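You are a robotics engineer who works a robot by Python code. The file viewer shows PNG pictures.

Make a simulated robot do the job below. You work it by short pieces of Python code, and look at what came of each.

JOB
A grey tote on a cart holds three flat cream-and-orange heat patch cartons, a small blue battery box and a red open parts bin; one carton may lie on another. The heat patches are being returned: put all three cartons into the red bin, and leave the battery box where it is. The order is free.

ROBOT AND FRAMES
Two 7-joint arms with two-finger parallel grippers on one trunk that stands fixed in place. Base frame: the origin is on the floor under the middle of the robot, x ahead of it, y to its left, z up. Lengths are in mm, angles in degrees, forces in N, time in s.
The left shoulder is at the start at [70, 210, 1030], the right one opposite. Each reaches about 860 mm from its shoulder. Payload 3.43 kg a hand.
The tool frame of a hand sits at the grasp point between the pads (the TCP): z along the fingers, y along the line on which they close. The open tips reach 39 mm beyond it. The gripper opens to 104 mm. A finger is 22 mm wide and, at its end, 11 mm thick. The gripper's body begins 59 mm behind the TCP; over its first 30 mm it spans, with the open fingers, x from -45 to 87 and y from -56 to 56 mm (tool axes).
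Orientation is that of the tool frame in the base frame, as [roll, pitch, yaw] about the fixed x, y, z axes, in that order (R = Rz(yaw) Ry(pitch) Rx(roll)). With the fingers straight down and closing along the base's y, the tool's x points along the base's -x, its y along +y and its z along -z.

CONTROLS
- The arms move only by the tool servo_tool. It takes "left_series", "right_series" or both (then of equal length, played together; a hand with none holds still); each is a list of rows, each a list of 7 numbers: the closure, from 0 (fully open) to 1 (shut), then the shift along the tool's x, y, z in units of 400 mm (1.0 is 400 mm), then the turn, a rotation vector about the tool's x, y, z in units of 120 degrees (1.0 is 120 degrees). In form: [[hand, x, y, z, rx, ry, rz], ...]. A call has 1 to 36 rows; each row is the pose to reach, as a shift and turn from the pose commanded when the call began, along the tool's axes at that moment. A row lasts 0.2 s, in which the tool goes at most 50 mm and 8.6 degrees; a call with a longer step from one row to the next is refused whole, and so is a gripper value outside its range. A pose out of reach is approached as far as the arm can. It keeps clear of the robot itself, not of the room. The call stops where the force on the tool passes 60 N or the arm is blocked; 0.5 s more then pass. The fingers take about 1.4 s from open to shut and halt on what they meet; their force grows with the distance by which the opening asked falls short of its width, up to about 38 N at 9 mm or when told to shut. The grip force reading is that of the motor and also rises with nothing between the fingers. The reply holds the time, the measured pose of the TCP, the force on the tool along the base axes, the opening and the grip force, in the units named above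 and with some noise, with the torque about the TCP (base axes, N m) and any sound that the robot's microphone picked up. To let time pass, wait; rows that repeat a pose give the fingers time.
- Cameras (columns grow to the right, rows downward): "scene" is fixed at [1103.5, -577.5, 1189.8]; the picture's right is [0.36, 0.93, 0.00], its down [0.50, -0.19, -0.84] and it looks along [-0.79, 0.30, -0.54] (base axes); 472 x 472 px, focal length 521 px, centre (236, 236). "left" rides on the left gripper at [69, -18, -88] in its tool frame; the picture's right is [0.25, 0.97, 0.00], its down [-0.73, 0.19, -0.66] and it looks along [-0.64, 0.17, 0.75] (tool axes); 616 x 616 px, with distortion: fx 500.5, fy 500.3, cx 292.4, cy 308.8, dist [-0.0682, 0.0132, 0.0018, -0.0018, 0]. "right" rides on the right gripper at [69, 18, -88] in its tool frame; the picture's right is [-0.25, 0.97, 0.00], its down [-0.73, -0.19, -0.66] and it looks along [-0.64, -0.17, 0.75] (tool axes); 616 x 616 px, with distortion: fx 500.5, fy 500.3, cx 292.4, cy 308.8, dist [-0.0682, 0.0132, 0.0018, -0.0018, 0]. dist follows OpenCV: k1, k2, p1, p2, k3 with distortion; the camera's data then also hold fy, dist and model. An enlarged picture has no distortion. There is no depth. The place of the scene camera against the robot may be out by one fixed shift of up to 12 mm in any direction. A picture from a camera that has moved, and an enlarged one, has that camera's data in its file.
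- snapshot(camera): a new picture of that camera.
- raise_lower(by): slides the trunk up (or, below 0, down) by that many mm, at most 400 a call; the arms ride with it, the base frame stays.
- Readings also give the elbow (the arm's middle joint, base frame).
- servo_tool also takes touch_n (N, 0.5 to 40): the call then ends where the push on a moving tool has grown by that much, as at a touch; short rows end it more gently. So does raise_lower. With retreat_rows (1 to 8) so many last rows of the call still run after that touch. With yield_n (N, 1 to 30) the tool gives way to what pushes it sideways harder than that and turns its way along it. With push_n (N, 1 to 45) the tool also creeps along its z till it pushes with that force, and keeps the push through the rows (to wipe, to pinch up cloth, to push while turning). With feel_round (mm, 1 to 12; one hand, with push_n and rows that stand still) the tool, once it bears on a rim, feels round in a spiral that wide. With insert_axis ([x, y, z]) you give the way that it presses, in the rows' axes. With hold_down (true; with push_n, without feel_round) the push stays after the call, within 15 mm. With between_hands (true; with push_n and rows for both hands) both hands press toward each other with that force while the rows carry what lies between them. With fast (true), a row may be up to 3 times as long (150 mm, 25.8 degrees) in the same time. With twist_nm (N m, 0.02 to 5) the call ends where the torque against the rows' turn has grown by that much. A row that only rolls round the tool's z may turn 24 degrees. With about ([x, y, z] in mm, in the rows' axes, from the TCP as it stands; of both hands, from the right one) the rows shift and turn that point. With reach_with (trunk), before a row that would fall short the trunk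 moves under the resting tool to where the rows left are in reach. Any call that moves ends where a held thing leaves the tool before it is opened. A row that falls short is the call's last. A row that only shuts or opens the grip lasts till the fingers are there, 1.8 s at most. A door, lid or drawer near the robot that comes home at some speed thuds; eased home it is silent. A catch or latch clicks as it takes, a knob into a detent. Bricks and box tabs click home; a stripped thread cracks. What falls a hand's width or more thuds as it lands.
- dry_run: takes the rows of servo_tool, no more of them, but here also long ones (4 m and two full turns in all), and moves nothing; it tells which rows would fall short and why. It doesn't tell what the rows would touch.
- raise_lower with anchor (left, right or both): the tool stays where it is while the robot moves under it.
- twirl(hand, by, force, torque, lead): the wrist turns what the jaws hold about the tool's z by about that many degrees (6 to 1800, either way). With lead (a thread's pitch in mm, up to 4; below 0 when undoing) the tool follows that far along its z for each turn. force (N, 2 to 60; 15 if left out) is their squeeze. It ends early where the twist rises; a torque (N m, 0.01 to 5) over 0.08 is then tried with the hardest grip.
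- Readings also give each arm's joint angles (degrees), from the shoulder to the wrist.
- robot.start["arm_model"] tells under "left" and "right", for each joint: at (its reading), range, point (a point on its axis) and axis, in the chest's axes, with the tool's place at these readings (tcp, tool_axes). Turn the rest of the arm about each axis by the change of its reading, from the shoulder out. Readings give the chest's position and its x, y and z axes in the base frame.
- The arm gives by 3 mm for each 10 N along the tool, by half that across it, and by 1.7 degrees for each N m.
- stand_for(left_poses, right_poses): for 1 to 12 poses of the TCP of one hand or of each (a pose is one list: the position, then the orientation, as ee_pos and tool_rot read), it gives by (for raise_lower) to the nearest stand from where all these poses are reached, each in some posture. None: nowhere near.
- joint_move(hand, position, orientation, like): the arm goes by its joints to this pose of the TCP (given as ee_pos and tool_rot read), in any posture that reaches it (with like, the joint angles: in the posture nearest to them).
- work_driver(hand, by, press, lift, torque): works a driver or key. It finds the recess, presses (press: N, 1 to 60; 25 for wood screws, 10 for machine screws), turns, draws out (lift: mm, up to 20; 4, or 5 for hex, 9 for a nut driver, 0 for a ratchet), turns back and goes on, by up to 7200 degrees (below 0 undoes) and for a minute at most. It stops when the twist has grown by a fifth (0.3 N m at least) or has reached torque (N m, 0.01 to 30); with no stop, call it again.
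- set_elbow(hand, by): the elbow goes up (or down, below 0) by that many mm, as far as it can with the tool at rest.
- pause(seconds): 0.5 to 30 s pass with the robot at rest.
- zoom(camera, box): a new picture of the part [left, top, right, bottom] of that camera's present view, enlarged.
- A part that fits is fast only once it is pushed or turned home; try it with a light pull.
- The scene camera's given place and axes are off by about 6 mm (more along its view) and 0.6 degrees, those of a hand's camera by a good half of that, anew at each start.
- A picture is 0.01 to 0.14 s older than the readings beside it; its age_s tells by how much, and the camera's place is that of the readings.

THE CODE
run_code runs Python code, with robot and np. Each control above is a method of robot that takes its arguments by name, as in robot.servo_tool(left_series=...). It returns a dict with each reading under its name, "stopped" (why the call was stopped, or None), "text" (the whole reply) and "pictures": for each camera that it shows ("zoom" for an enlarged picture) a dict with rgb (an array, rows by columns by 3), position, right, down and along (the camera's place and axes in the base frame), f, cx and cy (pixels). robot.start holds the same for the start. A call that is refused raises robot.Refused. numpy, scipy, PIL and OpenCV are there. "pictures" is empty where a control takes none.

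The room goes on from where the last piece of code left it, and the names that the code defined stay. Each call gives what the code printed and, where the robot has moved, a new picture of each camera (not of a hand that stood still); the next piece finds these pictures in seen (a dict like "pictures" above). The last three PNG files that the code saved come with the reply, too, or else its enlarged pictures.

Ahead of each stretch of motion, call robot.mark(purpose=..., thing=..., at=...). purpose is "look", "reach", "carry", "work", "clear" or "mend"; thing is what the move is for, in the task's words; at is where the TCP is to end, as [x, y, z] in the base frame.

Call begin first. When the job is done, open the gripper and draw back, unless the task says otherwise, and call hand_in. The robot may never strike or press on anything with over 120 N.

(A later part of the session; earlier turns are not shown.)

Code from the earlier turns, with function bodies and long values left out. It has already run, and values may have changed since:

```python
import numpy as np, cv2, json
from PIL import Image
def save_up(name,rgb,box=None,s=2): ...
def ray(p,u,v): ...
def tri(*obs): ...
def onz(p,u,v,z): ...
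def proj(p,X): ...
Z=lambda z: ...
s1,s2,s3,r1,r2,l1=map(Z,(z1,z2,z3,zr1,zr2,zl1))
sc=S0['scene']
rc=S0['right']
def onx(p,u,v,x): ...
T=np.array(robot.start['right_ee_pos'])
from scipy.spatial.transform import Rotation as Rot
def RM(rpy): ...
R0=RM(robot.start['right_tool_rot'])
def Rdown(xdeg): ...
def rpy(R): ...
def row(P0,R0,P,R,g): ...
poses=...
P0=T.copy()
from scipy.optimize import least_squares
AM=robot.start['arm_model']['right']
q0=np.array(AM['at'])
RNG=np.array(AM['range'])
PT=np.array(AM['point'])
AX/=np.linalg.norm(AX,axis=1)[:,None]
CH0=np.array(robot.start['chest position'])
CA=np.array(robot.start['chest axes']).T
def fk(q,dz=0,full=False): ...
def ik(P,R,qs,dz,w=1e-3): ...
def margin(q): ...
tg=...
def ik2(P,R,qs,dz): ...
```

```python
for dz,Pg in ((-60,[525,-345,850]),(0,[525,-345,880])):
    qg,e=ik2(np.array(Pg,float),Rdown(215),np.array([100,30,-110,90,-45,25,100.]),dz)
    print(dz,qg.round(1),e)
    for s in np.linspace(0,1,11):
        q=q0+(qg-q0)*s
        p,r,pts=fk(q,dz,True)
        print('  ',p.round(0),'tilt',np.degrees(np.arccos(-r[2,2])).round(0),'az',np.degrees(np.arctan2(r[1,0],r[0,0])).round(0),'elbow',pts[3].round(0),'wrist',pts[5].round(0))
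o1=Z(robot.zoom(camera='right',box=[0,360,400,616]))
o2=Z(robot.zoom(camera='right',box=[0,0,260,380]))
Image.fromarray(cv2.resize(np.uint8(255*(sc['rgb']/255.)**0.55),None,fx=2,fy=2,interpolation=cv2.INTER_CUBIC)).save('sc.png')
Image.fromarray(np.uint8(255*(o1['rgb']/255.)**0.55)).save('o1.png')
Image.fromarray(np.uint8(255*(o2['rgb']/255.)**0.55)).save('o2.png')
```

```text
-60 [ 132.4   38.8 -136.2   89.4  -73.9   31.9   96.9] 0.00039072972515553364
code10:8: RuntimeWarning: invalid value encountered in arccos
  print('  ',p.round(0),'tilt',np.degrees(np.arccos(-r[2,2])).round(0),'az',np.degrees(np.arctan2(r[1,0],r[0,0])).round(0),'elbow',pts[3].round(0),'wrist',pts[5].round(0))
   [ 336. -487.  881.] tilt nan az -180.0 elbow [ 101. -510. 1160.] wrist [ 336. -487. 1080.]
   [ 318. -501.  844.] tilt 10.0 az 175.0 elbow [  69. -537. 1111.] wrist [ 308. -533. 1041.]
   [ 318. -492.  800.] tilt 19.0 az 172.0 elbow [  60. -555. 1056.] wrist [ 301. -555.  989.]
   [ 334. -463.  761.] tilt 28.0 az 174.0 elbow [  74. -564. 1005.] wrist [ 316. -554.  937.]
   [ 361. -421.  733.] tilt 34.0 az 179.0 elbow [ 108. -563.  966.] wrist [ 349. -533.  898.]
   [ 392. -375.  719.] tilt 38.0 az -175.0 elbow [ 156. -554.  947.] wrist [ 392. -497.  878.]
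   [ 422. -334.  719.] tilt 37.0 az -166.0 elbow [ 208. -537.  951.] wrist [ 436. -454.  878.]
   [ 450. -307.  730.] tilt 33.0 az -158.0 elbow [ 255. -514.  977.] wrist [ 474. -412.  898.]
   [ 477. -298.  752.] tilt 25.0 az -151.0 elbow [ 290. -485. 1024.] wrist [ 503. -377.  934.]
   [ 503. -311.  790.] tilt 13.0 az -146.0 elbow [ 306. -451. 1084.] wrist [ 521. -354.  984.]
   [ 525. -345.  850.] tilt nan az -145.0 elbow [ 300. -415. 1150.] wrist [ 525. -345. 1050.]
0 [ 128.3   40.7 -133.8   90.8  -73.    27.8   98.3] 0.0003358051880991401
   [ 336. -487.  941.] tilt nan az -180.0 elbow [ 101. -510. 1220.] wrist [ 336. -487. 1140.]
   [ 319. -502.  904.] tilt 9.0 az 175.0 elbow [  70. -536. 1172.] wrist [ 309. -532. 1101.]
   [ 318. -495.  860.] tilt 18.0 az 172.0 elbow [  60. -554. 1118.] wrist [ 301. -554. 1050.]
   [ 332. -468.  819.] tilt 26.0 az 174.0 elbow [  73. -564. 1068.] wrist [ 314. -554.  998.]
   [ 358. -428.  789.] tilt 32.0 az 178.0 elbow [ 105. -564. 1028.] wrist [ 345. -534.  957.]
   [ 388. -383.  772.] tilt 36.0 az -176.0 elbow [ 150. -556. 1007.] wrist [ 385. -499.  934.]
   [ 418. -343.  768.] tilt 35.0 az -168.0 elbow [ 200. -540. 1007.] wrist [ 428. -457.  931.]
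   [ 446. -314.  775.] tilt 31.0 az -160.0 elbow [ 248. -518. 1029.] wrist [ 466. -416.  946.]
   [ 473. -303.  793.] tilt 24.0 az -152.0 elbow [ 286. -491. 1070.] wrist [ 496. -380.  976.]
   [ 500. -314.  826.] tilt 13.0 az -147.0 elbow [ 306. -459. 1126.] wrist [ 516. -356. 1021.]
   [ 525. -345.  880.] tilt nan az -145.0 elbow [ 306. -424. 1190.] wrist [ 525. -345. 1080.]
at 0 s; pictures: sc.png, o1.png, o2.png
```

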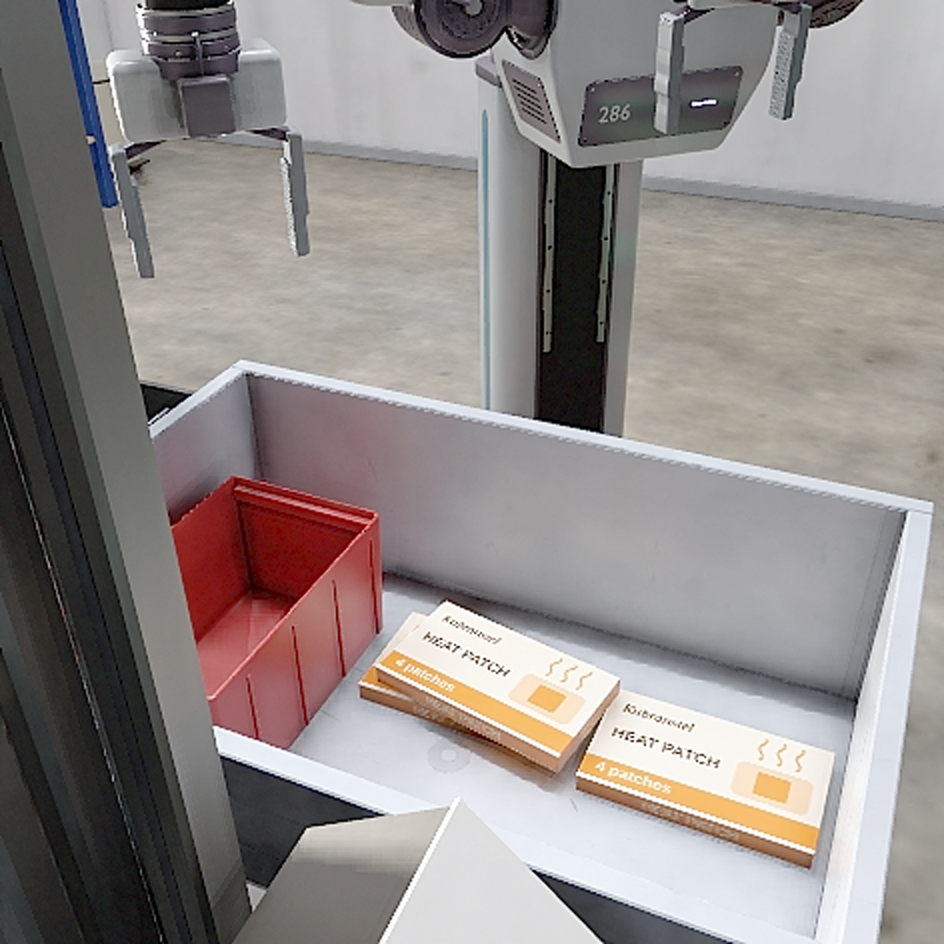

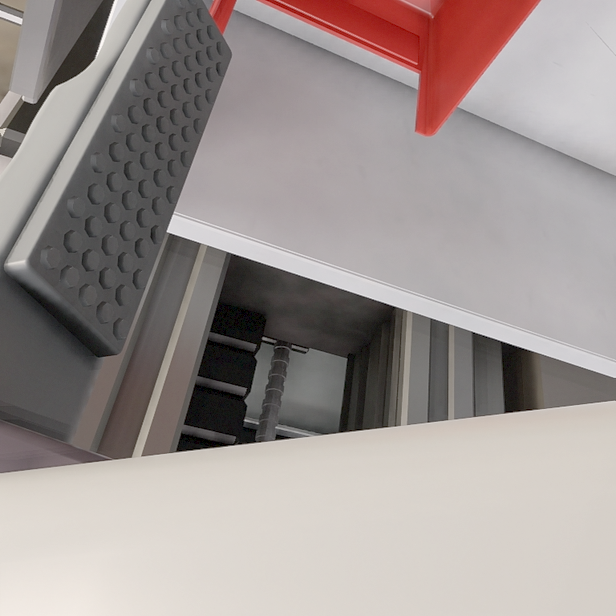

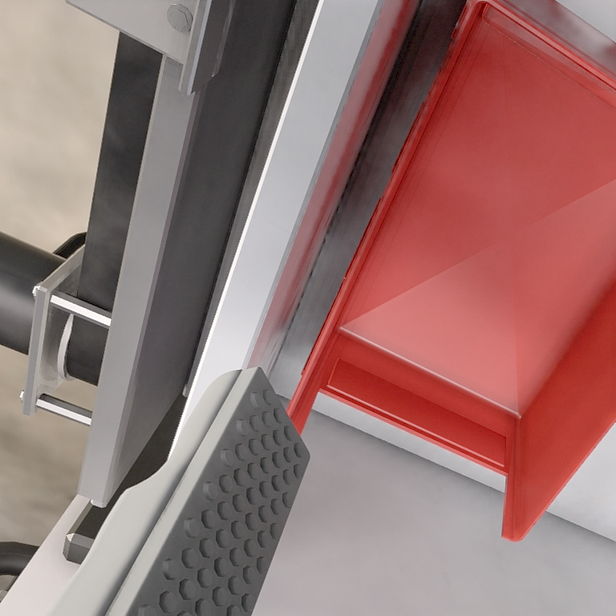

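```python
def show(r):
    print({k:r[k] for k in r if k.startswith('right_') or k in('stopped','time_s','chest position')})
    if 'sound' in r['text'].lower(): print(r['text'])
qg,e=ik2(np.array([533,-338,880.]),Rdown(215),np.array([100,30,-110,90,-45,25,100.]),0)
robot.mark(purpose='reach',thing='top heat patch carton',at=[533,-338,629])
try:
    r=robot.joint_move(hand='right',position=[533,-338,880],orientation=rpy(Rdown(215)),like=qg.round(1).tolist())
    print(r['text'])
except robot.Refused as ex: print('refused',ex)
```

```text
time_s: 5.2
left_ee_pos: [306.2, -42.6, 985.6]
left_tool_rot: [179.9, -0.2, -179.9]
left_force: [0.0, 0.4, -0.2]
left_ft_torque: [0.02, -0.01, 0.01]
left_width: 103.7
left_gripper_force: 0.1
left_joint angles: [130.4, 2.8, -80.5, 118.8, -76.9, 39.9, -145.7]
left_elbow: [336.7, 198.2, 1262.3]
right_ee_pos: [533.0, -337.7, 879.5]
right_tool_rot: [-180.0, 0.1, -145.0]
right_force: [0.2, 0.2, 0.1]
right_ft_torque: [-0.02, 0.02, 0.01]
right_width: 103.9
right_gripper_force: 0.1
right_joint angles: [128.9, 38.8, -135.0, 90.5, -71.4, 29.0, 99.7]
right_elbow: [311.8, -416.2, 1194.9]
trunk travel left (down, up): [-525.0, 415.0]
chest position: [3.4, -1.6, 1029.0]
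chest axes: [[1.0, 0.0, -0.0037], [0.0, 1.0, 0.0015], [0.0037, -0.0015, 1.0]]
at 5 s; pictures: scene, right
```

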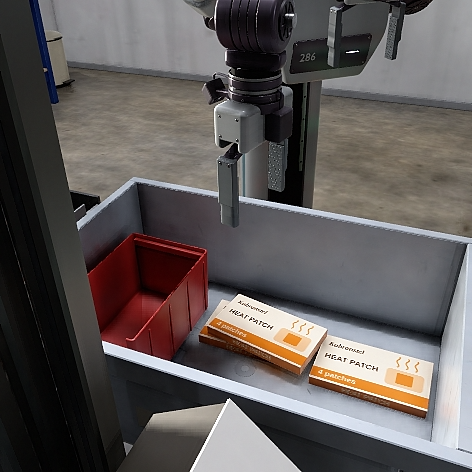

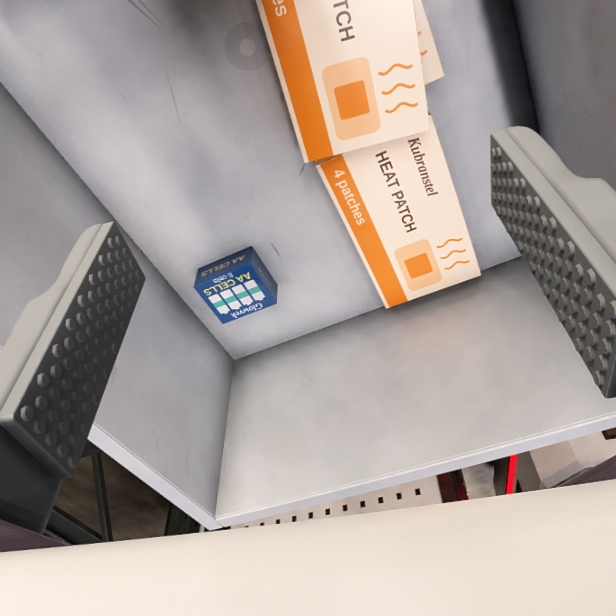

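```python
A1=dict(seen); rA=r
sc1=seen['scene'];rc1=seen['right']
print({a:b for a,b in sc1.items() if a!='rgb'})
t1=Z(robot.zoom(camera='scene',box=[60,160,300,400]))
t2=Z(robot.zoom(camera='scene',box=[185,260,345,420]))
t3=Z(robot.zoom(camera='scene',box=[290,300,450,460]))
sn=robot.snapshot(camera='scene');print(sn['text'])
sc2=sn['pictures']['scene']
print('diff',np.abs(sc2['rgb'].astype(int)-sc1['rgb']).mean())
bl=np.uint8(255*(np.dstack([cv2.cvtColor(sc['rgb'],cv2.COLOR_RGB2GRAY),cv2.cvtColor(sc2['rgb'],cv2.COLOR_RGB2GRAY),cv2.cvtColor(sc2['rgb'],cv2.COLOR_RGB2GRAY)])/255.)**0.6)
Image.fromarray(cv2.resize(bl,None,fx=2,fy=2,interpolation=cv2.INTER_CUBIC)).save('blend.png')
Image.fromarray(t2['rgb']).save('t2.png');Image.fromarray(t3['rgb']).save('t3.png')
```

```text
{'position': array([1103.5, -577.5, 1189.8]), 'right': array([0.3562, 0.9344, 0.    ]), 'down': array([ 0.5034, -0.1919, -0.8425]), 'along': array([-0.7872,  0.3001, -0.5388]), 'f': 520.6, 'cx': 236.0, 'cy': 236.0, 'age_s': 0.049}
taken
diff 0.792307047783204
at 5 s; pictures: blend.png, t2.png, t3.png
```

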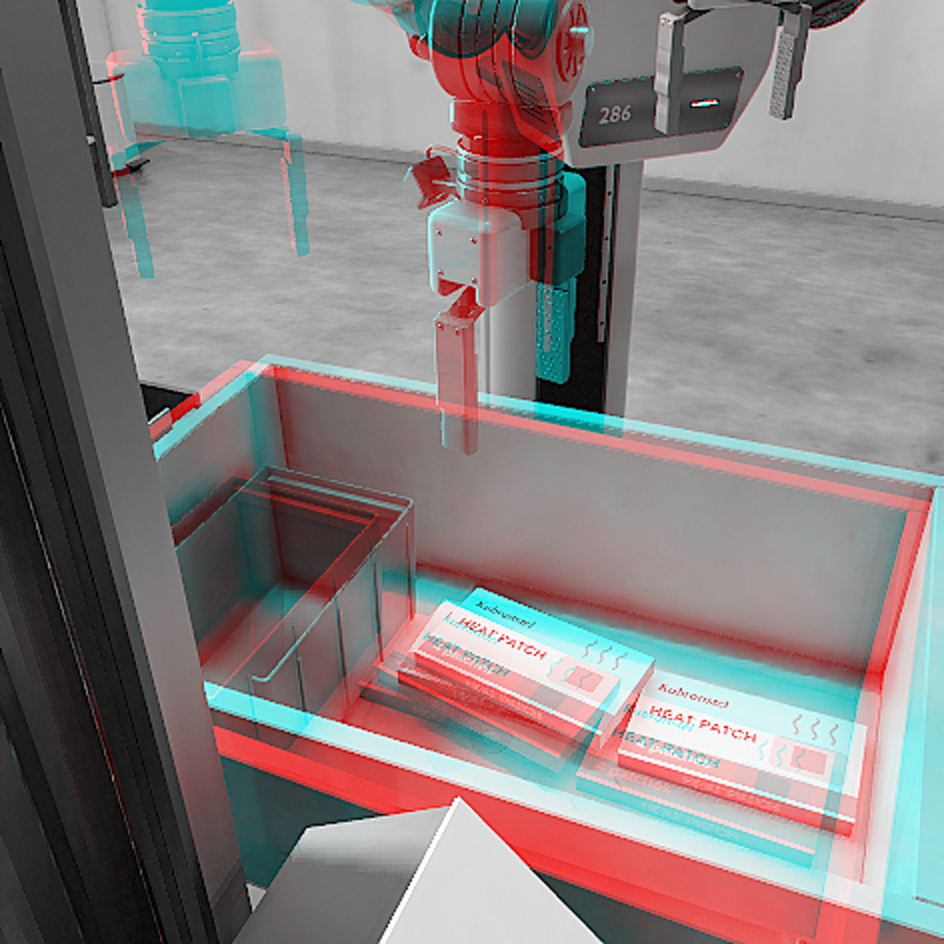

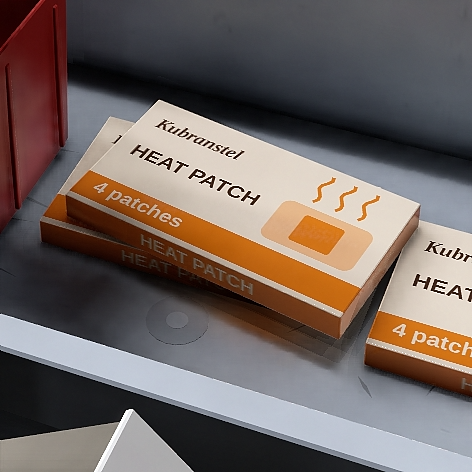

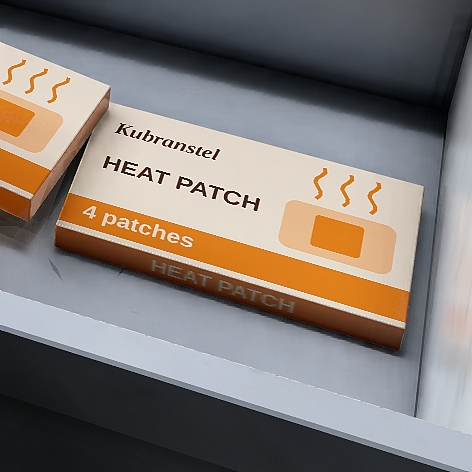

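```python
u1=Z(robot.zoom(camera='right',box=[240,0,520,320]))
print('top',[onz(t2,*uv,603.5) for uv in [(160,100),(67,193),(341,317),(421,205)]])
print('low',[onz(t2,*uv,587) for uv in [(110,116),(41,218)]])
print('single',[onz(t3,*uv,587) for uv in [(112,103),(55,225),(405,329),(424,186)]])
print('washer',onz(t2,176,320,570.4),onz(s2,190,318,570.4))
print('corner',onz(sc1,135,178,760),onz(sc,121,180,760))
print('tri top FR',tri((t2,341,317),(rc1,304,163)),'BR',tri((t2,421,205),(rc1,429,129)))
print('tri single FL',tri((t3,55,225),(rc1,317,166)),'FR',tri((t3,405,329),(rc1,387,308)),'BR',tri((t3,424,186),(rc1,481,274)))
print('washer',tri((t2,176,320),(rc1,247,46)))
print('floor corner',onz(rc1,234,360,570),'rim corner',onz(rc1,217,520,760))
Image.fromarray(u1['rgb']).save('u1.png');Image.fromarray(t1['rgb']).save('t1.png')
```

```text
top [array([ 427.8, -313.7,  603.5]), array([ 485.9, -391.9,  603.5]), array([ 623. , -290.7,  603.5]), array([ 564.8, -211.9,  603.5])]
low [array([ 412.3, -340.5,  587. ]), array([ 482.8, -406.8,  587. ])]
single [array([ 561.3, -207.7,  587. ]), array([ 629.8, -279.3,  587. ]), array([ 747.1, -153.5,  587. ]), array([675.1, -85. , 587. ])]
washer [ 566.4 -358.1  570.4] [ 573.  -394.5  570.4]
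corner [ 222.2 -442.1  760. ] [ 221.2 -467.9  760. ]
tri top FR (array([ 621.8, -293.8,  602.1]), [3.6, 3.6]) BR (array([ 563.8, -215.4,  601.4]), [4.1, 4.1])
tri single FL (array([ 627.7, -280.7,  584.3]), [2.5, 2.5]) FR (array([ 746.1, -155.5,  584.2]), [3.2, 3.2]) BR (array([675.2, -88.8, 585. ]), [4.2, 4.2])
washer (array([ 564. , -360.4,  568.6]), [3.1, 3.1])
floor corner [ 887.  -280.5  570. ] rim corner [ 888.5 -278.7  760. ]
at 5 s; pictures: u1.png, t1.png
```

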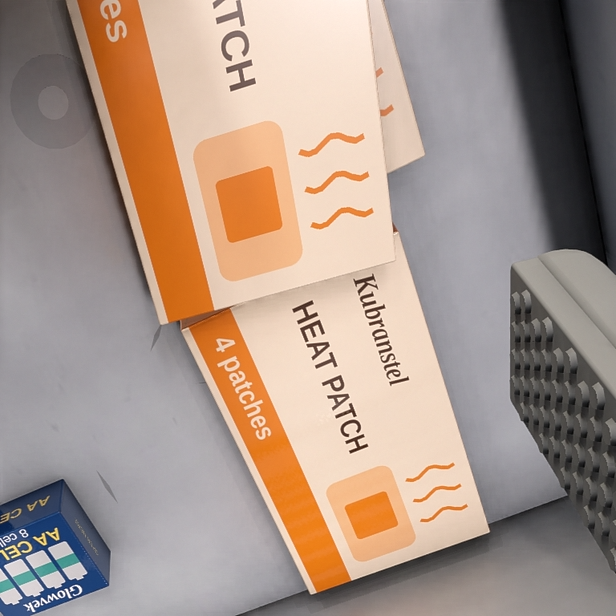

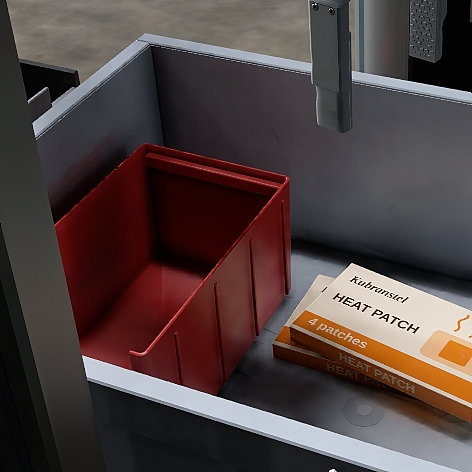

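```python
Pa=np.array([onz(s2,*uv,603) for uv in [(185,91),(83,185),(352,320),(443,204)]]+[onz(s2,*uv,586) for uv in [(137,106),(58,210)]]+[onz(s3,*uv,586) for uv in [(118,101),(54,226),(405,345),(436,196)]]+[onz(s2,190,318,569),onz(s1,120,39,760),onz(s1,254,190,692),onz(s1,111,154,692)])[:,:2]
Pb=np.array([onz(t2,*uv,603) for uv in [(160,100),(67,193),(341,317),(421,205)]]+[onz(t2,*uv,586) for uv in [(110,116),(41,218)]]+[onz(t3,*uv,586) for uv in [(112,103),(55,225),(405,329),(424,186)]]+[onz(t2,176,320,569),onz(t1,144,33,760),onz(t1,290,177,692),onz(t1,145,144,692)])[:,:2]
def rigid2(A,B):
    a,b=A.mean(0),B.mean(0);H=(A-a).T@(B-b);th=np.arctan2(H[0,1]-H[1,0],H[0,0]+H[1,1])
    R=np.array([[np.cos(th),-np.sin(th)],[np.sin(th),np.cos(th)]]);return R,b-R@a,np.degrees(th)
R2,tt,th=rigid2(Pa,Pb);print(th,(Pb-(Pa@R2.T+tt)).round(1).tolist())
for n,p in dict(tote=(570,-395),battery=(783,-352),bin=(450,-541)).items():
    d=R2@p+tt-p;print(n,d.round(1),np.linalg.norm(d).round(1))
b0=Z(robot.zoom(camera='right',box=[180,225,300,345]))
save_up('b_start.png',rc['rgb'],(425,297,545,417),5)
Image.fromarray(b0['rgb']).save('b_now.png')
```

```text
1.5058182584927173 [[0.0, 0.6], [0.5, 0.2], [-0.0, 0.3], [0.6, 0.2], [-0.3, -0.5], [0.1, -0.2], [1.7, 1.1], [1.4, -1.3], [0.4, 0.3], [-0.1, 0.4], [-0.2, -0.5], [-0.2, -4.2], [-1.5, 2.0], [-2.2, 1.7]]
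tote [-6.4 37. ] 37.6
battery [-7.6 42.6] 43.3
bin [-2.5 33.9] 34.0
at 5 s; pictures: b_start.png, b_now.png
```

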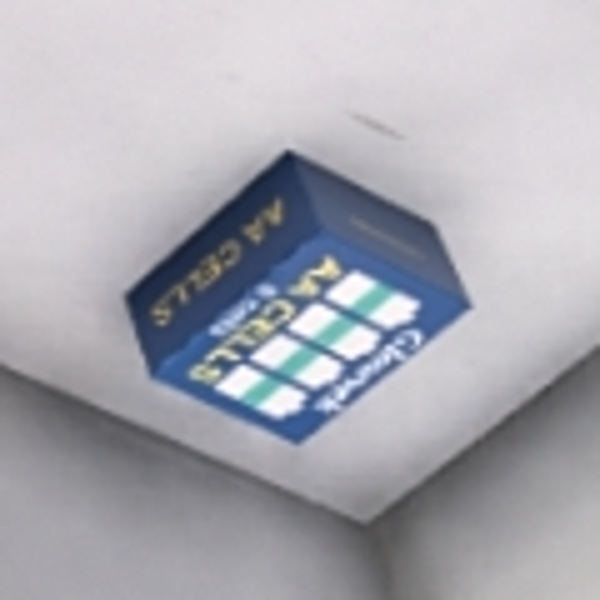

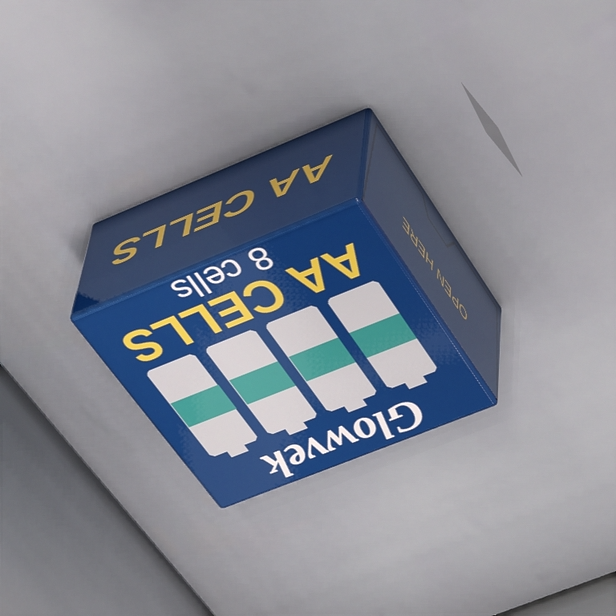

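```python
cv=lambda u,v:(425+(u+.5)/5-.5,297+(v+.5)/5-.5)
a=[onz(rc,*cv(*uv),569) for uv in [(289,150),(124,297),(436,222)]]
b=[onz(b0,*uv,569) for uv in [(371,108),(93,224),(501,309)]]
print(a,b,[ (y-x).round(1) for x,y in zip(a,b)])
print('scratch',onz(rc,*cv(376,125),569),onz(b0,492,130,569))
print('floor corner',onz(rc,*cv(367,524),569),onz(rc1,234,360,569))
print('washer',onz(r1,154,432,569),onz(u1,53,102,569))
for zz in (598,602): print([onz(b0,*uv,zz) for uv in [(357,199),(70,318),(222,507),(497,402)]])
```

```text
[array([ 743.5, -348.8,  569. ]), array([ 787.3, -392.5,  569. ]), array([ 780. , -311.1,  569. ])] [array([ 729.8, -307.4,  569. ]), array([ 773.8, -349.7,  569. ]), array([ 766.3, -269.2,  569. ])] [array([-13.7,  41.4,   0. ]), array([-13.5,  42.8,   0. ]), array([-13.7,  41.9,   0. ])]
scratch [ 740.4 -327.1  569. ] [ 726.7 -284.7  569. ]
floor corner [ 904.5 -327.1  569. ] [ 888.  -280.3  569. ]
washer [ 573.4 -400.6  569. ] [ 563.5 -363.2  569. ]
[array([ 729.8, -308.1,  598. ]), array([ 773.8, -349.8,  598. ]), array([ 810.1, -311.2,  598. ]), array([ 765.9, -269.5,  598. ])]
[array([ 727. , -308.7,  602. ]), array([ 770.5, -349.9,  602. ]), array([ 806.3, -311.8,  602. ]), array([ 762.6, -270.5,  602. ])]
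at 5 s; pictures: none, as the robot has not moved
```

```python
q1=np.array(rA['right_joint angles'])
w0=np.array([251.8,-466.3]);wa=np.array([637.9,-62.8])-w0;wa/=np.linalg.norm(wa);wb=np.array([wa[1],-wa[0]])
fp=np.array([[x,y,z] for x in(-11,11) for y in(-64,-52,52,64) for z in np.linspace(-55,39,20)])
for s in np.linspace(0,1,21):
    p,R=fk(q0+(q1-q0)*s)
    W=fp@R.T+p
    low=W[W[:,2]<760]
    if len(low):
        bb=(low[:,:2]-w0)@wb;i=bb.argmin()
        print(round(s,2),p.round(0),'minz',W[:,2].min().round(0),'b range',bb.min().round(0),bb.max().round(0),'a',((low[i,:2]-w0)@wa).round(0))
    else: print(round(s,2),p.round(0),'minz',W[:,2].min().round(0))
```

```text
0.0 [ 336. -487.  941.] minz 902.0
0.05 [ 326. -497.  923.] minz 879.0
0.1 [ 319. -501.  903.] minz 854.0
0.15 [ 317. -500.  881.] minz 827.0
0.2 [ 319. -492.  858.] minz 800.0
0.25 [ 325. -480.  837.] minz 775.0
0.3 [ 335. -463.  817.] minz 753.0 b range 69.0 94.0 a 32.0
0.35 [ 347. -444.  801.] minz 734.0 b range 63.0 94.0 a 58.0
0.4 [ 362. -422.  787.] minz 719.0 b range 57.0 95.0 a 87.0
0.45 [ 377. -398.  778.] minz 708.0 b range 52.0 97.0 a 116.0
0.5 [ 392. -375.  771.] minz 701.0 b range 47.0 98.0 a 146.0
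0.55 [ 407. -353.  768.] minz 698.0 b range 44.0 98.0 a 174.0
0.6 [ 422. -333.  768.] minz 698.0 b range 43.0 97.0 a 199.0
0.65 [ 436. -316.  771.] minz 702.0 b range 45.0 93.0 a 221.0
0.7 [ 450. -303.  776.] minz 708.0 b range 49.0 92.0 a 240.0
0.75 [ 463. -295.  784.] minz 719.0 b range 58.0 94.0 a 255.0
0.8 [ 477. -292.  795.] minz 733.0 b range 70.0 97.0 a 266.0
0.85 [ 491. -295.  810.] minz 751.0 b range 88.0 106.0 a 272.0
0.9 [ 505. -303.  829.] minz 776.0
0.95 [ 518. -317.  853.] minz 807.0
1.0 [ 530. -335.  884.] minz 845.0
at 5 s; pictures: none, as the robot has not moved
```

```python
pL=Z(robot.zoom(camera='right',box=[60,200,170,310]))
pR=Z(robot.zoom(camera='right',box=[460,110,570,220]))
pL2=Z(robot.zoom(camera='right',box=[0,380,110,490]))
```

```text
at 5 s; pictures: 028_zoom.png, 029_zoom.png, 030_zoom.png
```

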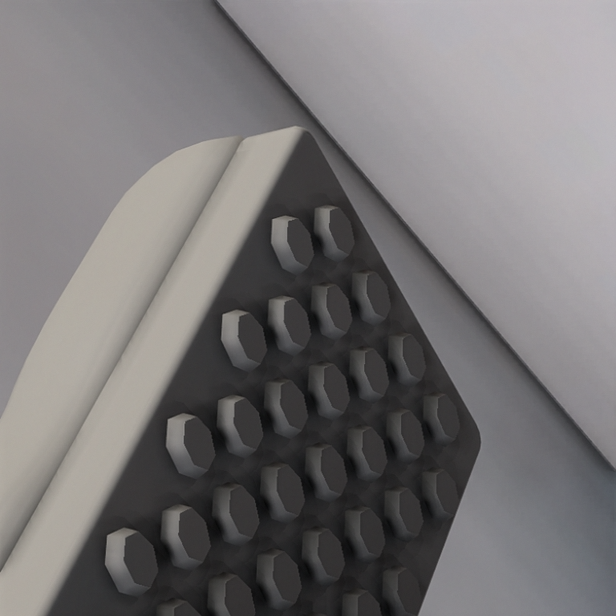

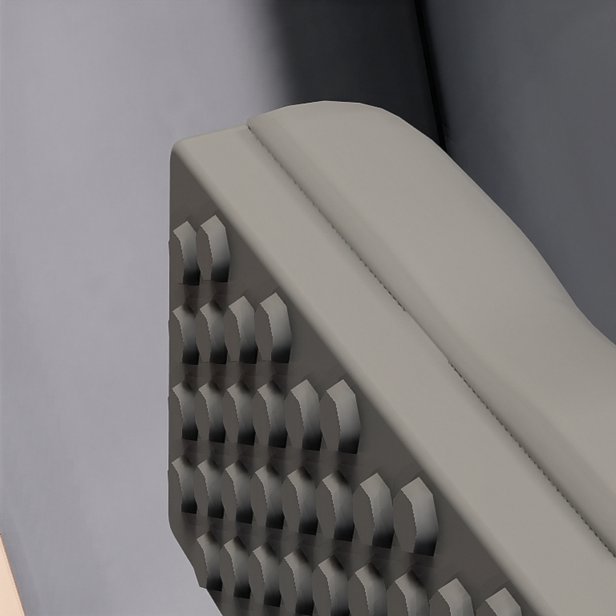

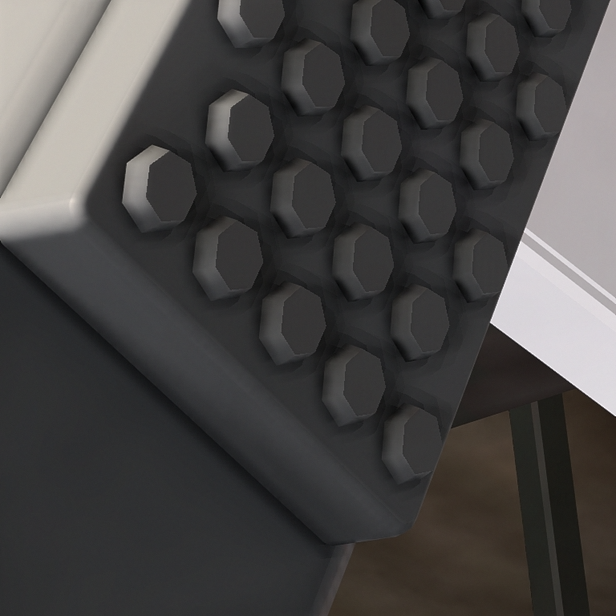

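```python
def camR(p): return np.column_stack([p['right'],p['down'],p['along']])
PA=np.array(rA['right_ee_pos']);RA=RM(rA['right_tool_rot'])
print(RA.T@(rc1['position']-PA),(RA.T@camR(rc1)).round(4))
C_T=np.array([69,18,-88.])
def orth(M):
    U,_,Vt=np.linalg.svd(M);return U@Vt
CR_T=orth((RA.T@camR(rc1)+R0.T@camR(rc))/2)
def intool(p,dc=np.zeros(6)):
    q=dict(p);R=CR_T@Rot.from_rotvec(dc[3:],degrees=True).as_matrix()
    q.update(position=C_T+dc[:3],right=R[:,0],down=R[:,1],along=R[:,2]);return q
obs=[(pL,(307,123),1,-1,0),(pL,(483,436),-1,-1,0),(pL2,(72,208),1,-1,1),(pL2,(409,538),-1,-1,1),(pR,(170,141),1,1,0),(pR,(169,525),-1,1,0),(rc1,(609,397.5),-1,1,1)]
def res(x):
    dc=x[:6];hw,hy,zt,zp=x[6:]
    o=[]
    for p,uv,sx,sy,top in obs:
        o+=list((proj(intool(p,dc),[sx*hw,sy*hy,zp if top else zt])-uv)/(p['f']/500)/0.7)
    return np.r_[o,dc[:3]/2.5,dc[3:]/0.4,(hw-11)/0.5,(hy-52.5)/0.5,(zt-38.5)/0.7]
s=least_squares(res,np.r_[np.zeros(6),11,52.5,39,-35]);print(s.x.round(2),s.fun.round(1))
print(np.sqrt(np.diag(np.linalg.inv(s.jac.T@s.jac))).round(2))
DC=s.x[:6].copy()
def fix(p,dc=None):
    dc=DC if dc is None else dc
    Rt=orth(camR(p))@CR_T.T;q=dict(p);R=orth(camR(p))@Rot.from_rotvec(dc[3:],degrees=True).as_matrix()
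    q.update(position=np.array(p['position'])+Rt@dc[:3],right=R[:,0],down=R[:,1],along=R[:,2]);return q
print('tri top FR',tri((t2,341,317),(fix(u1),161,324)),'BR',tri((t2,421,205),(fix(u1),395,260)))
print('tri single FR',tri((t3,405,329),(fix(u1),310,594)),'BR',tri((t3,424,186),(fix(u1),489,532)))
print('top BL',tri((s2,185,91),(fix(r1),281,119)),'top FR',tri((s2,352,320),(fix(r1),330,548)),'washer',tri((s2,190,318),(fix(r1),154,432)))
```

```text
[ 69.10466611  16.50897653 -86.52074211] [[-2.549e-01 -7.301e-01 -6.339e-01]
 [ 9.670e-01 -1.926e-01 -1.669e-01]
 [-2.000e-04 -6.555e-01  7.551e-01]]
[ -0.13  -2.66   1.31   0.65   0.11  -0.31  10.68  52.73  38.4  -31.28] [ 0.  -0.4  0.1  0.3  0.4  0.5 -0.4  0.1  0.5 -0.5  0.2  0.1 -0.7 -0.2
 -0.1 -1.1  0.5  1.6  0.3 -0.8 -0.6  0.5 -0.1]
[0.62 0.41 1.21 0.14 0.16 0.07 0.11 0.44 0.68 0.86]
tri top FR (array([ 619.5, -294.7,  599.3]), [5.7, 5.7]) BR (array([ 561.9, -216.3,  599. ]), [6.3, 6.3])
tri single FR (array([ 744.3, -156.5,  580.1]), [6.5, 6.5]) BR (array([673.2, -88.9, 580.9]), [6.9, 6.9])
top BL (array([ 431.5, -350.6,  599.1]), [4.4, 4.4]) top FR (array([ 627.3, -330.8,  597.6]), [3.5, 3.5]) washer (array([ 568.5, -397.1,  564.7]), [4.2, 4.2])
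at 5 s; pictures: none, as the robot has not moved
```

```python
for i in range(3):
    x=robot.snapshot(camera='right');p=x['pictures']['right'];print(p['position'],p['along'],[k for k in x])
def smooth(n):
    t=np.arange(1,n+1)/n;return t*t*(3-2*t)
class H: pass
h=H();h.P=np.array([533,-338,880.]);h.R=Rdown(215);h.g=0.0
def go(way,g=None,vmax=42,wmax=7.5,nmin=2,dry=False,tail=0,**kw):
    """flowing path through way=[(P,az or R),...] from the commanded pose"""
    from scipy.interpolate import PchipInterpolator
    Ps=[h.P]+[np.array(w[0],float) for w in way]
    Rs=[h.R]+[(Rdown(w[1]) if np.isscalar(w[1]) else w[1]) for w in way]
    rv=np.array([Rot.from_matrix(R@h.R.T).as_rotvec(degrees=True) for R in Rs]);Ps=np.array(Ps)
    c=np.maximum(np.maximum(np.linalg.norm(np.diff(Ps,axis=0),axis=1)/vmax,np.linalg.norm(np.diff(rv,axis=0),axis=1)/wmax),1e-3)
    s=np.r_[0,np.cumsum(c)];f=PchipInterpolator(s,np.c_[Ps,rv])
    ss=np.linspace(0,s[-1],400);X=f(ss)
    L=np.r_[0,np.cumsum(np.maximum(np.linalg.norm(np.diff(X[:,:3],axis=0),axis=1)/vmax,np.linalg.norm(np.diff(X[:,3:],axis=0),axis=1)/wmax)+1e-9)]
    n=max(nmin,int(np.ceil(L[-1]))+2)
    v=np.minimum(1,np.minimum(np.arange(1,n+1),np.arange(n,0,-1))/3.);u=np.cumsum(v)/v.sum()
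    Y=f(np.interp(u*L[-1],L,ss));g=h.g if g is None else g
    gs=np.broadcast_to(g,(n,)) if not callable(g) else [g(t) for t in u]
    rows=[row(h.P,h.R,y[:3],Rot.from_rotvec(y[3:],degrees=True).as_matrix()@h.R,gg) for y,gg in zip(Y,gs)]
    rows+= [rows[-1]]*tail
    if dry:
        print(len(rows),robot.dry_run(right_series=rows)['text']);return Y
    r=robot.servo_tool(right_series=rows,**kw);h.g=rows[-1][0]
    if r['stopped']: h.P=np.array(r['right_ee_pos']);h.R=RM(r['right_tool_rot'])
    else: h.P=Ps[-1].copy();h.R=Rs[-1]
    h.r=r;show(r);return r
robot.mark(purpose='reach',thing='top heat patch carton',at=[523,-305,627])
r=robot.raise_lower(by=-55);show(r)
h.P=h.P+[0,0,-55]
Y=go([([526,-312,760],216.2),([523,-305,690],216.5)],dry=True)
```

```text
[ 466.8 -363.9  965.9] [ 0.6161  0.2276 -0.754 ] ['stopped', 'text', 'taken', 'pictures']
[ 466.8 -363.9  965.9] [ 0.6161  0.2276 -0.754 ] ['stopped', 'text', 'taken', 'pictures']
[ 466.8 -363.9  965.9] [ 0.6161  0.2276 -0.754 ] ['stopped', 'text', 'taken', 'pictures']
{'stopped': None, 'time_s': 6.5, 'right_ee_pos': [531.7, -337.2, 825.2], 'right_tool_rot': [179.9, 0.1, -145.0], 'right_force': [0.2, -0.2, -0.1], 'right_ft_torque': [0.02, -0.03, -0.01], 'right_width': 103.9, 'right_gripper_force': 0.0, 'right_joint angles': [128.9, 38.9, -135.4, 90.8, -70.8, 28.9, 100.0], 'right_elbow': [306.0, -413.7, 1139.9], 'chest position': [2.6, -0.9, 976.7]}
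6 every row is in reach
at 7 s; pictures: scene, right, left
```

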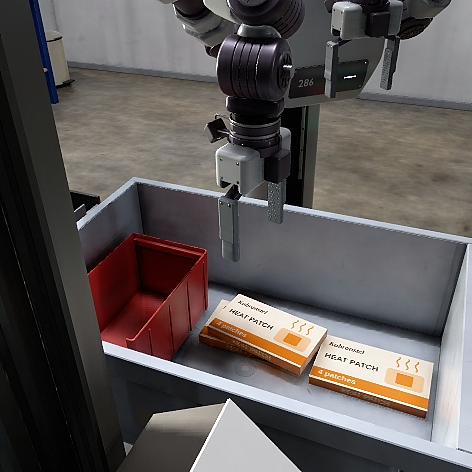

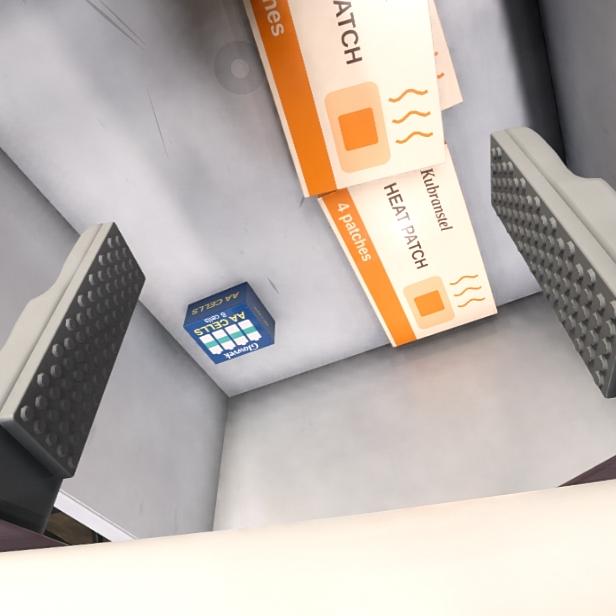

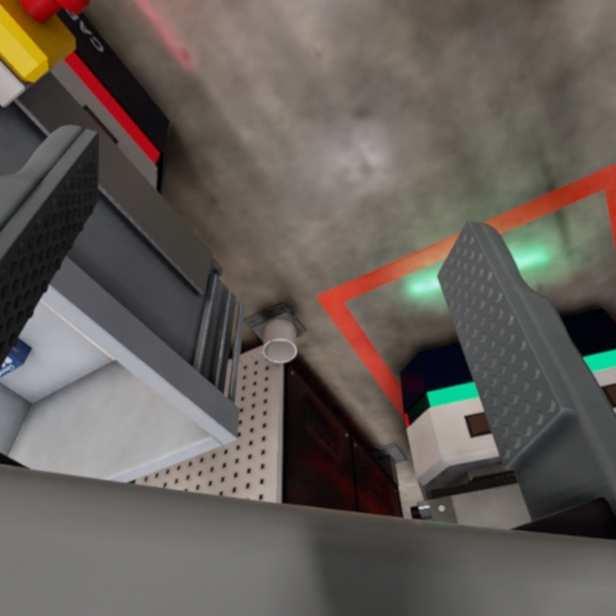

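```python
B1=dict(seen);rB=r
def cam(p,r,dc=None):
    dc=DC if dc is None else dc
    P=np.array(r['right_ee_pos']);Rt=RM(r['right_tool_rot']);q=dict(p)
    R=Rt@CR_T@Rot.from_rotvec(dc[3:],degrees=True).as_matrix()
    q.update(position=P+Rt@(C_T+dc[:3]),right=R[:,0],down=R[:,1],along=R[:,2]);return q
def given(p,r):
    P=np.array(r['right_ee_pos']);Rt=RM(r['right_tool_rot'])
    return (Rt.T@(p['position']-P)).round(1),Rot.from_matrix(CR_T.T@Rt.T@orth(camR(p))).as_rotvec(degrees=True).round(2)
print(given(B1['right'],rB),given(rc1,rA),given(rc,robot.start))
u2=Z(robot.zoom(camera='right',box=[230,0,590,360]))
a,b=onz(cam(u1,rA),161,324,601),onz(cam(u1,rA),395,260,601)
print(a,b,np.linalg.norm(a-b))
d=np.array([np.cos(np.radians(36.5)),np.sin(np.radians(36.5)),0]);c=(a+b)/2-85.5*d;print(c)
h.P=np.array(rB['right_ee_pos'])
r=go([([526,-312,750],216.2),([c[0],c[1],662],216.5)])
```

```text
(array([ 68.6,  18.1, -87.9]), array([-0.02, -0.06, -0.03])) (array([ 69.1,  16.5, -86.5]), array([ 0.15, -0.03,  0.01])) (array([ 68.6,  16.9, -88. ]), array([-0.15,  0.03, -0.01]))
[ 617.7 -298.5  601. ] [ 560.1 -221.2  601. ] 96.40046680384906
[ 520.17023842 -310.70734827  601.        ]
{'stopped': None, 'time_s': 8.9, 'right_ee_pos': [521.5, -310.9, 661.7], 'right_tool_rot': [179.8, 0.0, -143.7], 'right_force': [0.7, 0.0, 0.1], 'right_ft_torque': [-0.01, -0.05, -0.02], 'right_width': 103.9, 'right_gripper_force': 0.1, 'right_joint angles': [104.5, 41.7, -125.2, 93.5, -64.0, 9.3, 104.3], 'right_elbow': [347.5, -427.0, 1028.3], 'chest position': [3.0, -1.3, 975.4]}
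at 9 s; pictures: scene, right, 037_zoom.png
```

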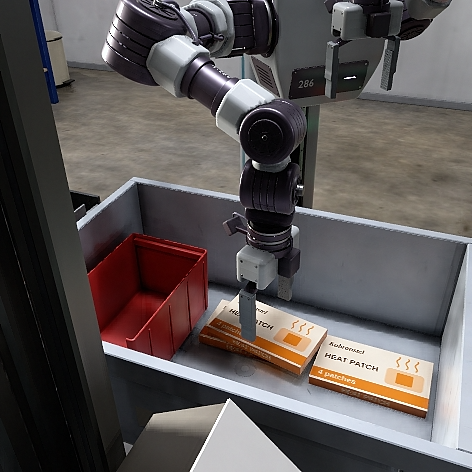

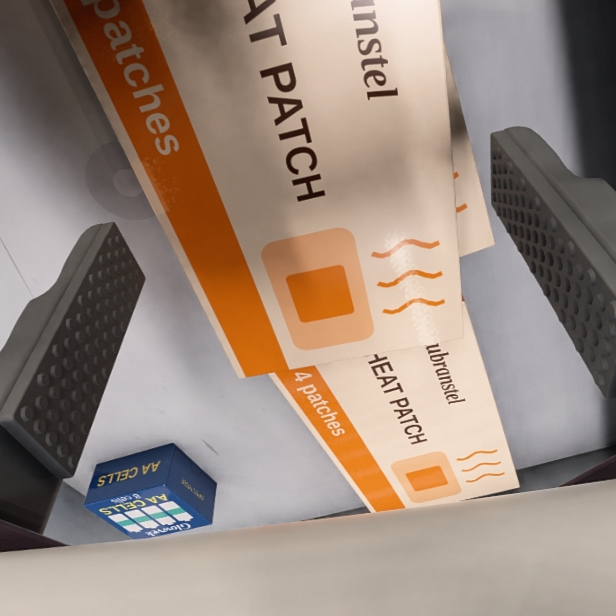

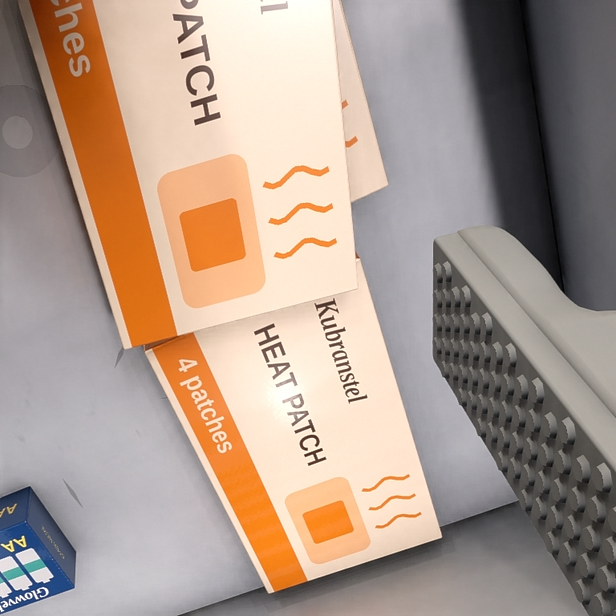

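```python
C1=dict(seen);rC=r
print(given(C1['right'],rC))
v1=Z(robot.zoom(camera='right',box=[30,0,330,390]))
v2=Z(robot.zoom(camera='right',box=[330,0,560,380]))
v3=Z(robot.zoom(camera='right',box=[220,200,510,400]))
```

```text
(array([ 67.6,  17.7, -87.6]), array([ 0.22,  0.12, -0.1 ]))
at 9 s; pictures: 040_zoom.png, 041_zoom.png, 042_zoom.png
```

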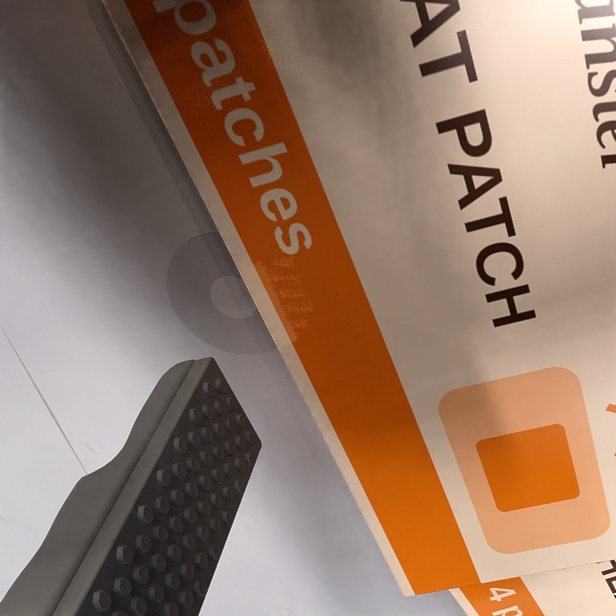

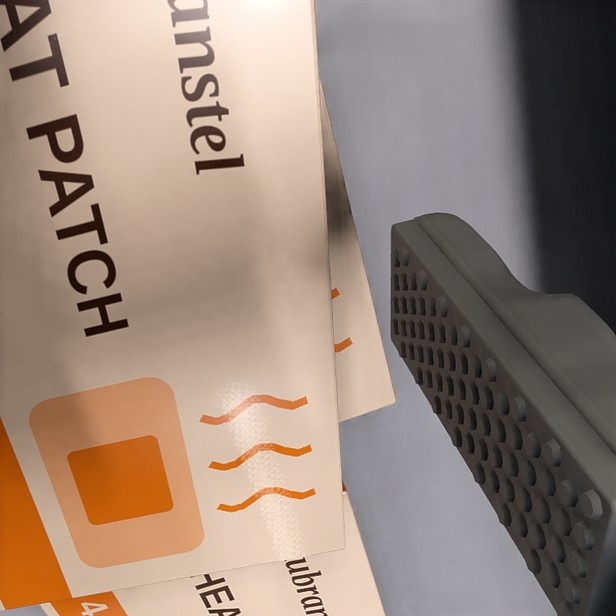

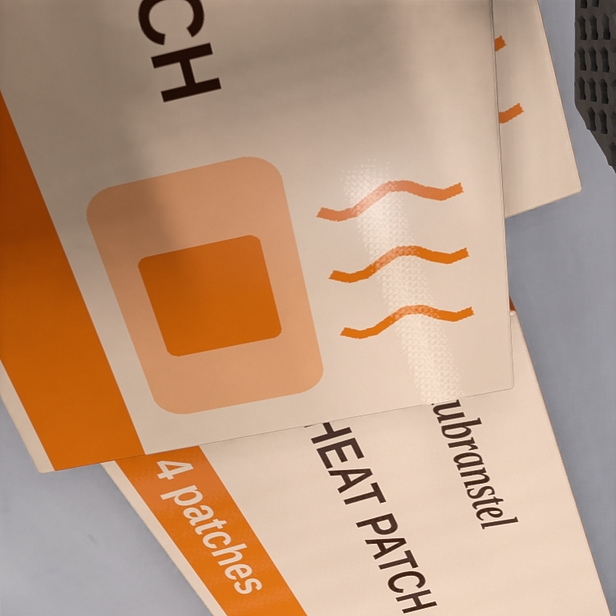

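```python
def toolpose(p):
    Rt=orth(camR(p))@CR_T.T;return np.array(p['position'])-Rt@C_T,Rt
F=fix
print('FR',tri((F(u1),161,324),(F(u2),123,349),(F(v3),39,473)))
print('BR',tri((F(u1),395,260),(F(u2),358,288),(F(v3),513,387)))
print('lowBR',tri((F(u1),425,155),(F(u2),388,184),(F(v3),581,190)))
print('H',tri((F(u1),230,91),(F(u2),195,125),(F(v3),164,101)))
print('washer',tri((F(u1),53,102),(F(u2),16,131),(F(v1),233,297)))
print('single BL',tri((F(u1),398,232),(F(u2),360,259),(F(v3),515,312)))
Pt,Rt=toolpose(v1);print(Pt,rpy(Rt))
for zz in (599,601,603):
    L=[Rt.T@(onz(F(v1),*uv,zz)-Pt) for uv in [(105,0),(218,232),(277,348),(403,597)]]
    Rr=[Rt.T@(onz(F(v2),*uv,zz)-Pt) for uv in [(313,0),(319,82),(331,290),(339,420),(345,550)]]
    print(zz,np.round(L,1).tolist(),np.round(Rr,1).tolist())
print('lower',[ (Rt.T@(onz(F(v2),*uv,585)-Pt)).round(1) for uv in [(319,82),(395,402),(339,421)]])
```

```text
FR (array([ 616.3, -300. ,  603.7]), [1.1, 0.9, 0.4])
BR (array([ 558.9, -223.9,  604.6]), [1.1, 1.5, 0.4])
lowBR (array([ 523.8, -228.4,  589.3]), [0.8, 1.4, 0.7])
H (array([ 526.7, -309.3,  608.1]), [1.3, 1.1, 0.2])
washer (array([ 560.1, -365.8,  572.7]), [1.3, 0.4, 1.0])
single BL (array([ 552.8, -222.4,  588.5]), [1.1, 1.6, 0.5])
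[ 522.38376592 -310.21185625  661.06888499] [179.72, -0.2, -143.54]
599 [[65.4, -51.0, 62.1], [25.1, -51.2, 61.9], [-2.0, -50.9, 61.8], [-86.8, -49.9, 61.5]] [[40.5, 47.4, 62.4], [28.0, 47.7, 62.4], [-11.4, 48.0, 62.3], [-44.4, 48.4, 62.2], [-87.3, 48.3, 62.0]]
601 [[65.4, -50.1, 60.1], [25.6, -50.3, 59.9], [-1.1, -50.0, 59.8], [-84.8, -48.9, 59.5]] [[40.8, 46.9, 60.4], [28.6, 47.2, 60.4], [-10.3, 47.6, 60.3], [-42.9, 47.9, 60.2], [-85.1, 47.9, 60.0]]
603 [[65.5, -49.2, 58.1], [26.2, -49.5, 57.9], [-0.1, -49.1, 57.8], [-82.7, -48.0, 57.5]] [[41.2, 46.5, 58.4], [29.2, 46.8, 58.4], [-9.3, 47.1, 58.3], [-41.5, 47.5, 58.2], [-83.0, 47.5, 58.0]]
lower [array([24.2, 50.6, 76.4]), array([-53.2,  65.1,  76.2]), array([-55.4,  51.4,  76.1])]
at 9 s; pictures: none, as the robot has not moved
```

```python
d=Rt@np.array([2.3,-0.95,0]);d[2]=0
tgt=h.P+d+[0,0,-31.3];print(tgt)
robot.mark(purpose='reach',thing='top heat patch carton',at=tgt.round(1).tolist())
r=go([(h.P+d+[0,0,-12],217.0),(tgt,217.0)],vmax=8,touch_n=4)
if not r['stopped']:
    r=robot.servo_tool(right_series=[[0.135,0,0,0,0,0,0]]*2);h.g=0.135;show(r)
```

```text
[ 518.88487131 -312.83815081  630.7       ]
{'stopped': None, 'time_s': 10.8, 'right_ee_pos': [521.0, -312.4, 631.0], 'right_tool_rot': [179.6, -0.1, -143.1], 'right_force': [0.6, -0.6, -0.4], 'right_ft_torque': [0.01, -0.02, -0.02], 'right_width': 103.9, 'right_gripper_force': 0.0, 'right_joint angles': [100.5, 41.4, -125.4, 91.5, -61.4, 7.3, 102.7], 'right_elbow': [348.5, -429.2, 1011.1], 'chest position': [3.1, -1.3, 975.4]}
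{'stopped': None, 'time_s': 12.1, 'right_ee_pos': [520.9, -312.3, 631.2], 'right_tool_rot': [179.8, 0.2, -143.0], 'right_force': [0.8, 0.1, 0.5], 'right_mean force': [-0.15, -0.1, 0.28], 'right_ft_torque': [0.0, -0.01, 0.01], 'right_width': 95.8, 'right_gripper_force': 20.1, 'right_joint angles': [100.6, 41.6, -125.3, 91.9, -61.3, 6.8, 102.6], 'right_elbow': [347.1, -425.1, 1009.6], 'chest position': [3.1, -1.4, 975.4]}
at 12 s; pictures: scene, right
```

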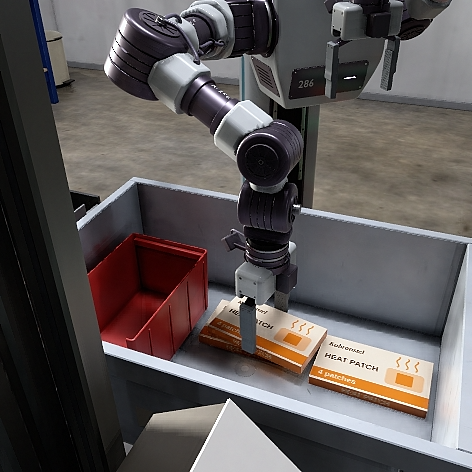

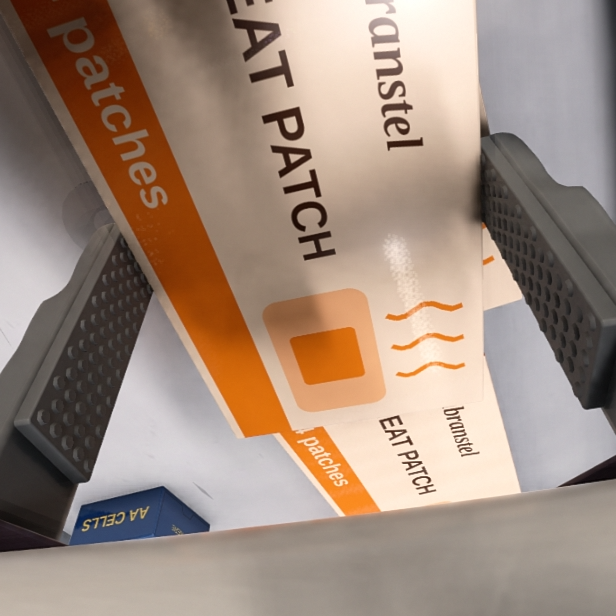

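```python
rG=r;G1=dict(seen)
w1=Z(robot.zoom(camera='scene',box=[80,225,220,365]))
Image.fromarray(cv2.resize(np.uint8(255*(w1['rgb']/255.)**0.6),None,fx=2,fy=2,interpolation=cv2.INTER_CUBIC)).save('w1.png')
Image.fromarray(cv2.resize(np.uint8(255*(r2['rgb']/255.)**0.7),None,fx=2,fy=2,interpolation=cv2.INTER_CUBIC)).save('r2.png')
Image.fromarray(cv2.resize(np.uint8(255*(s1['rgb']/255.)**0.6),None,fx=2,fy=2,interpolation=cv2.INTER_CUBIC)).save('s1.png')
```

```text
at 12 s; pictures: w1.png, r2.png, s1.png
```

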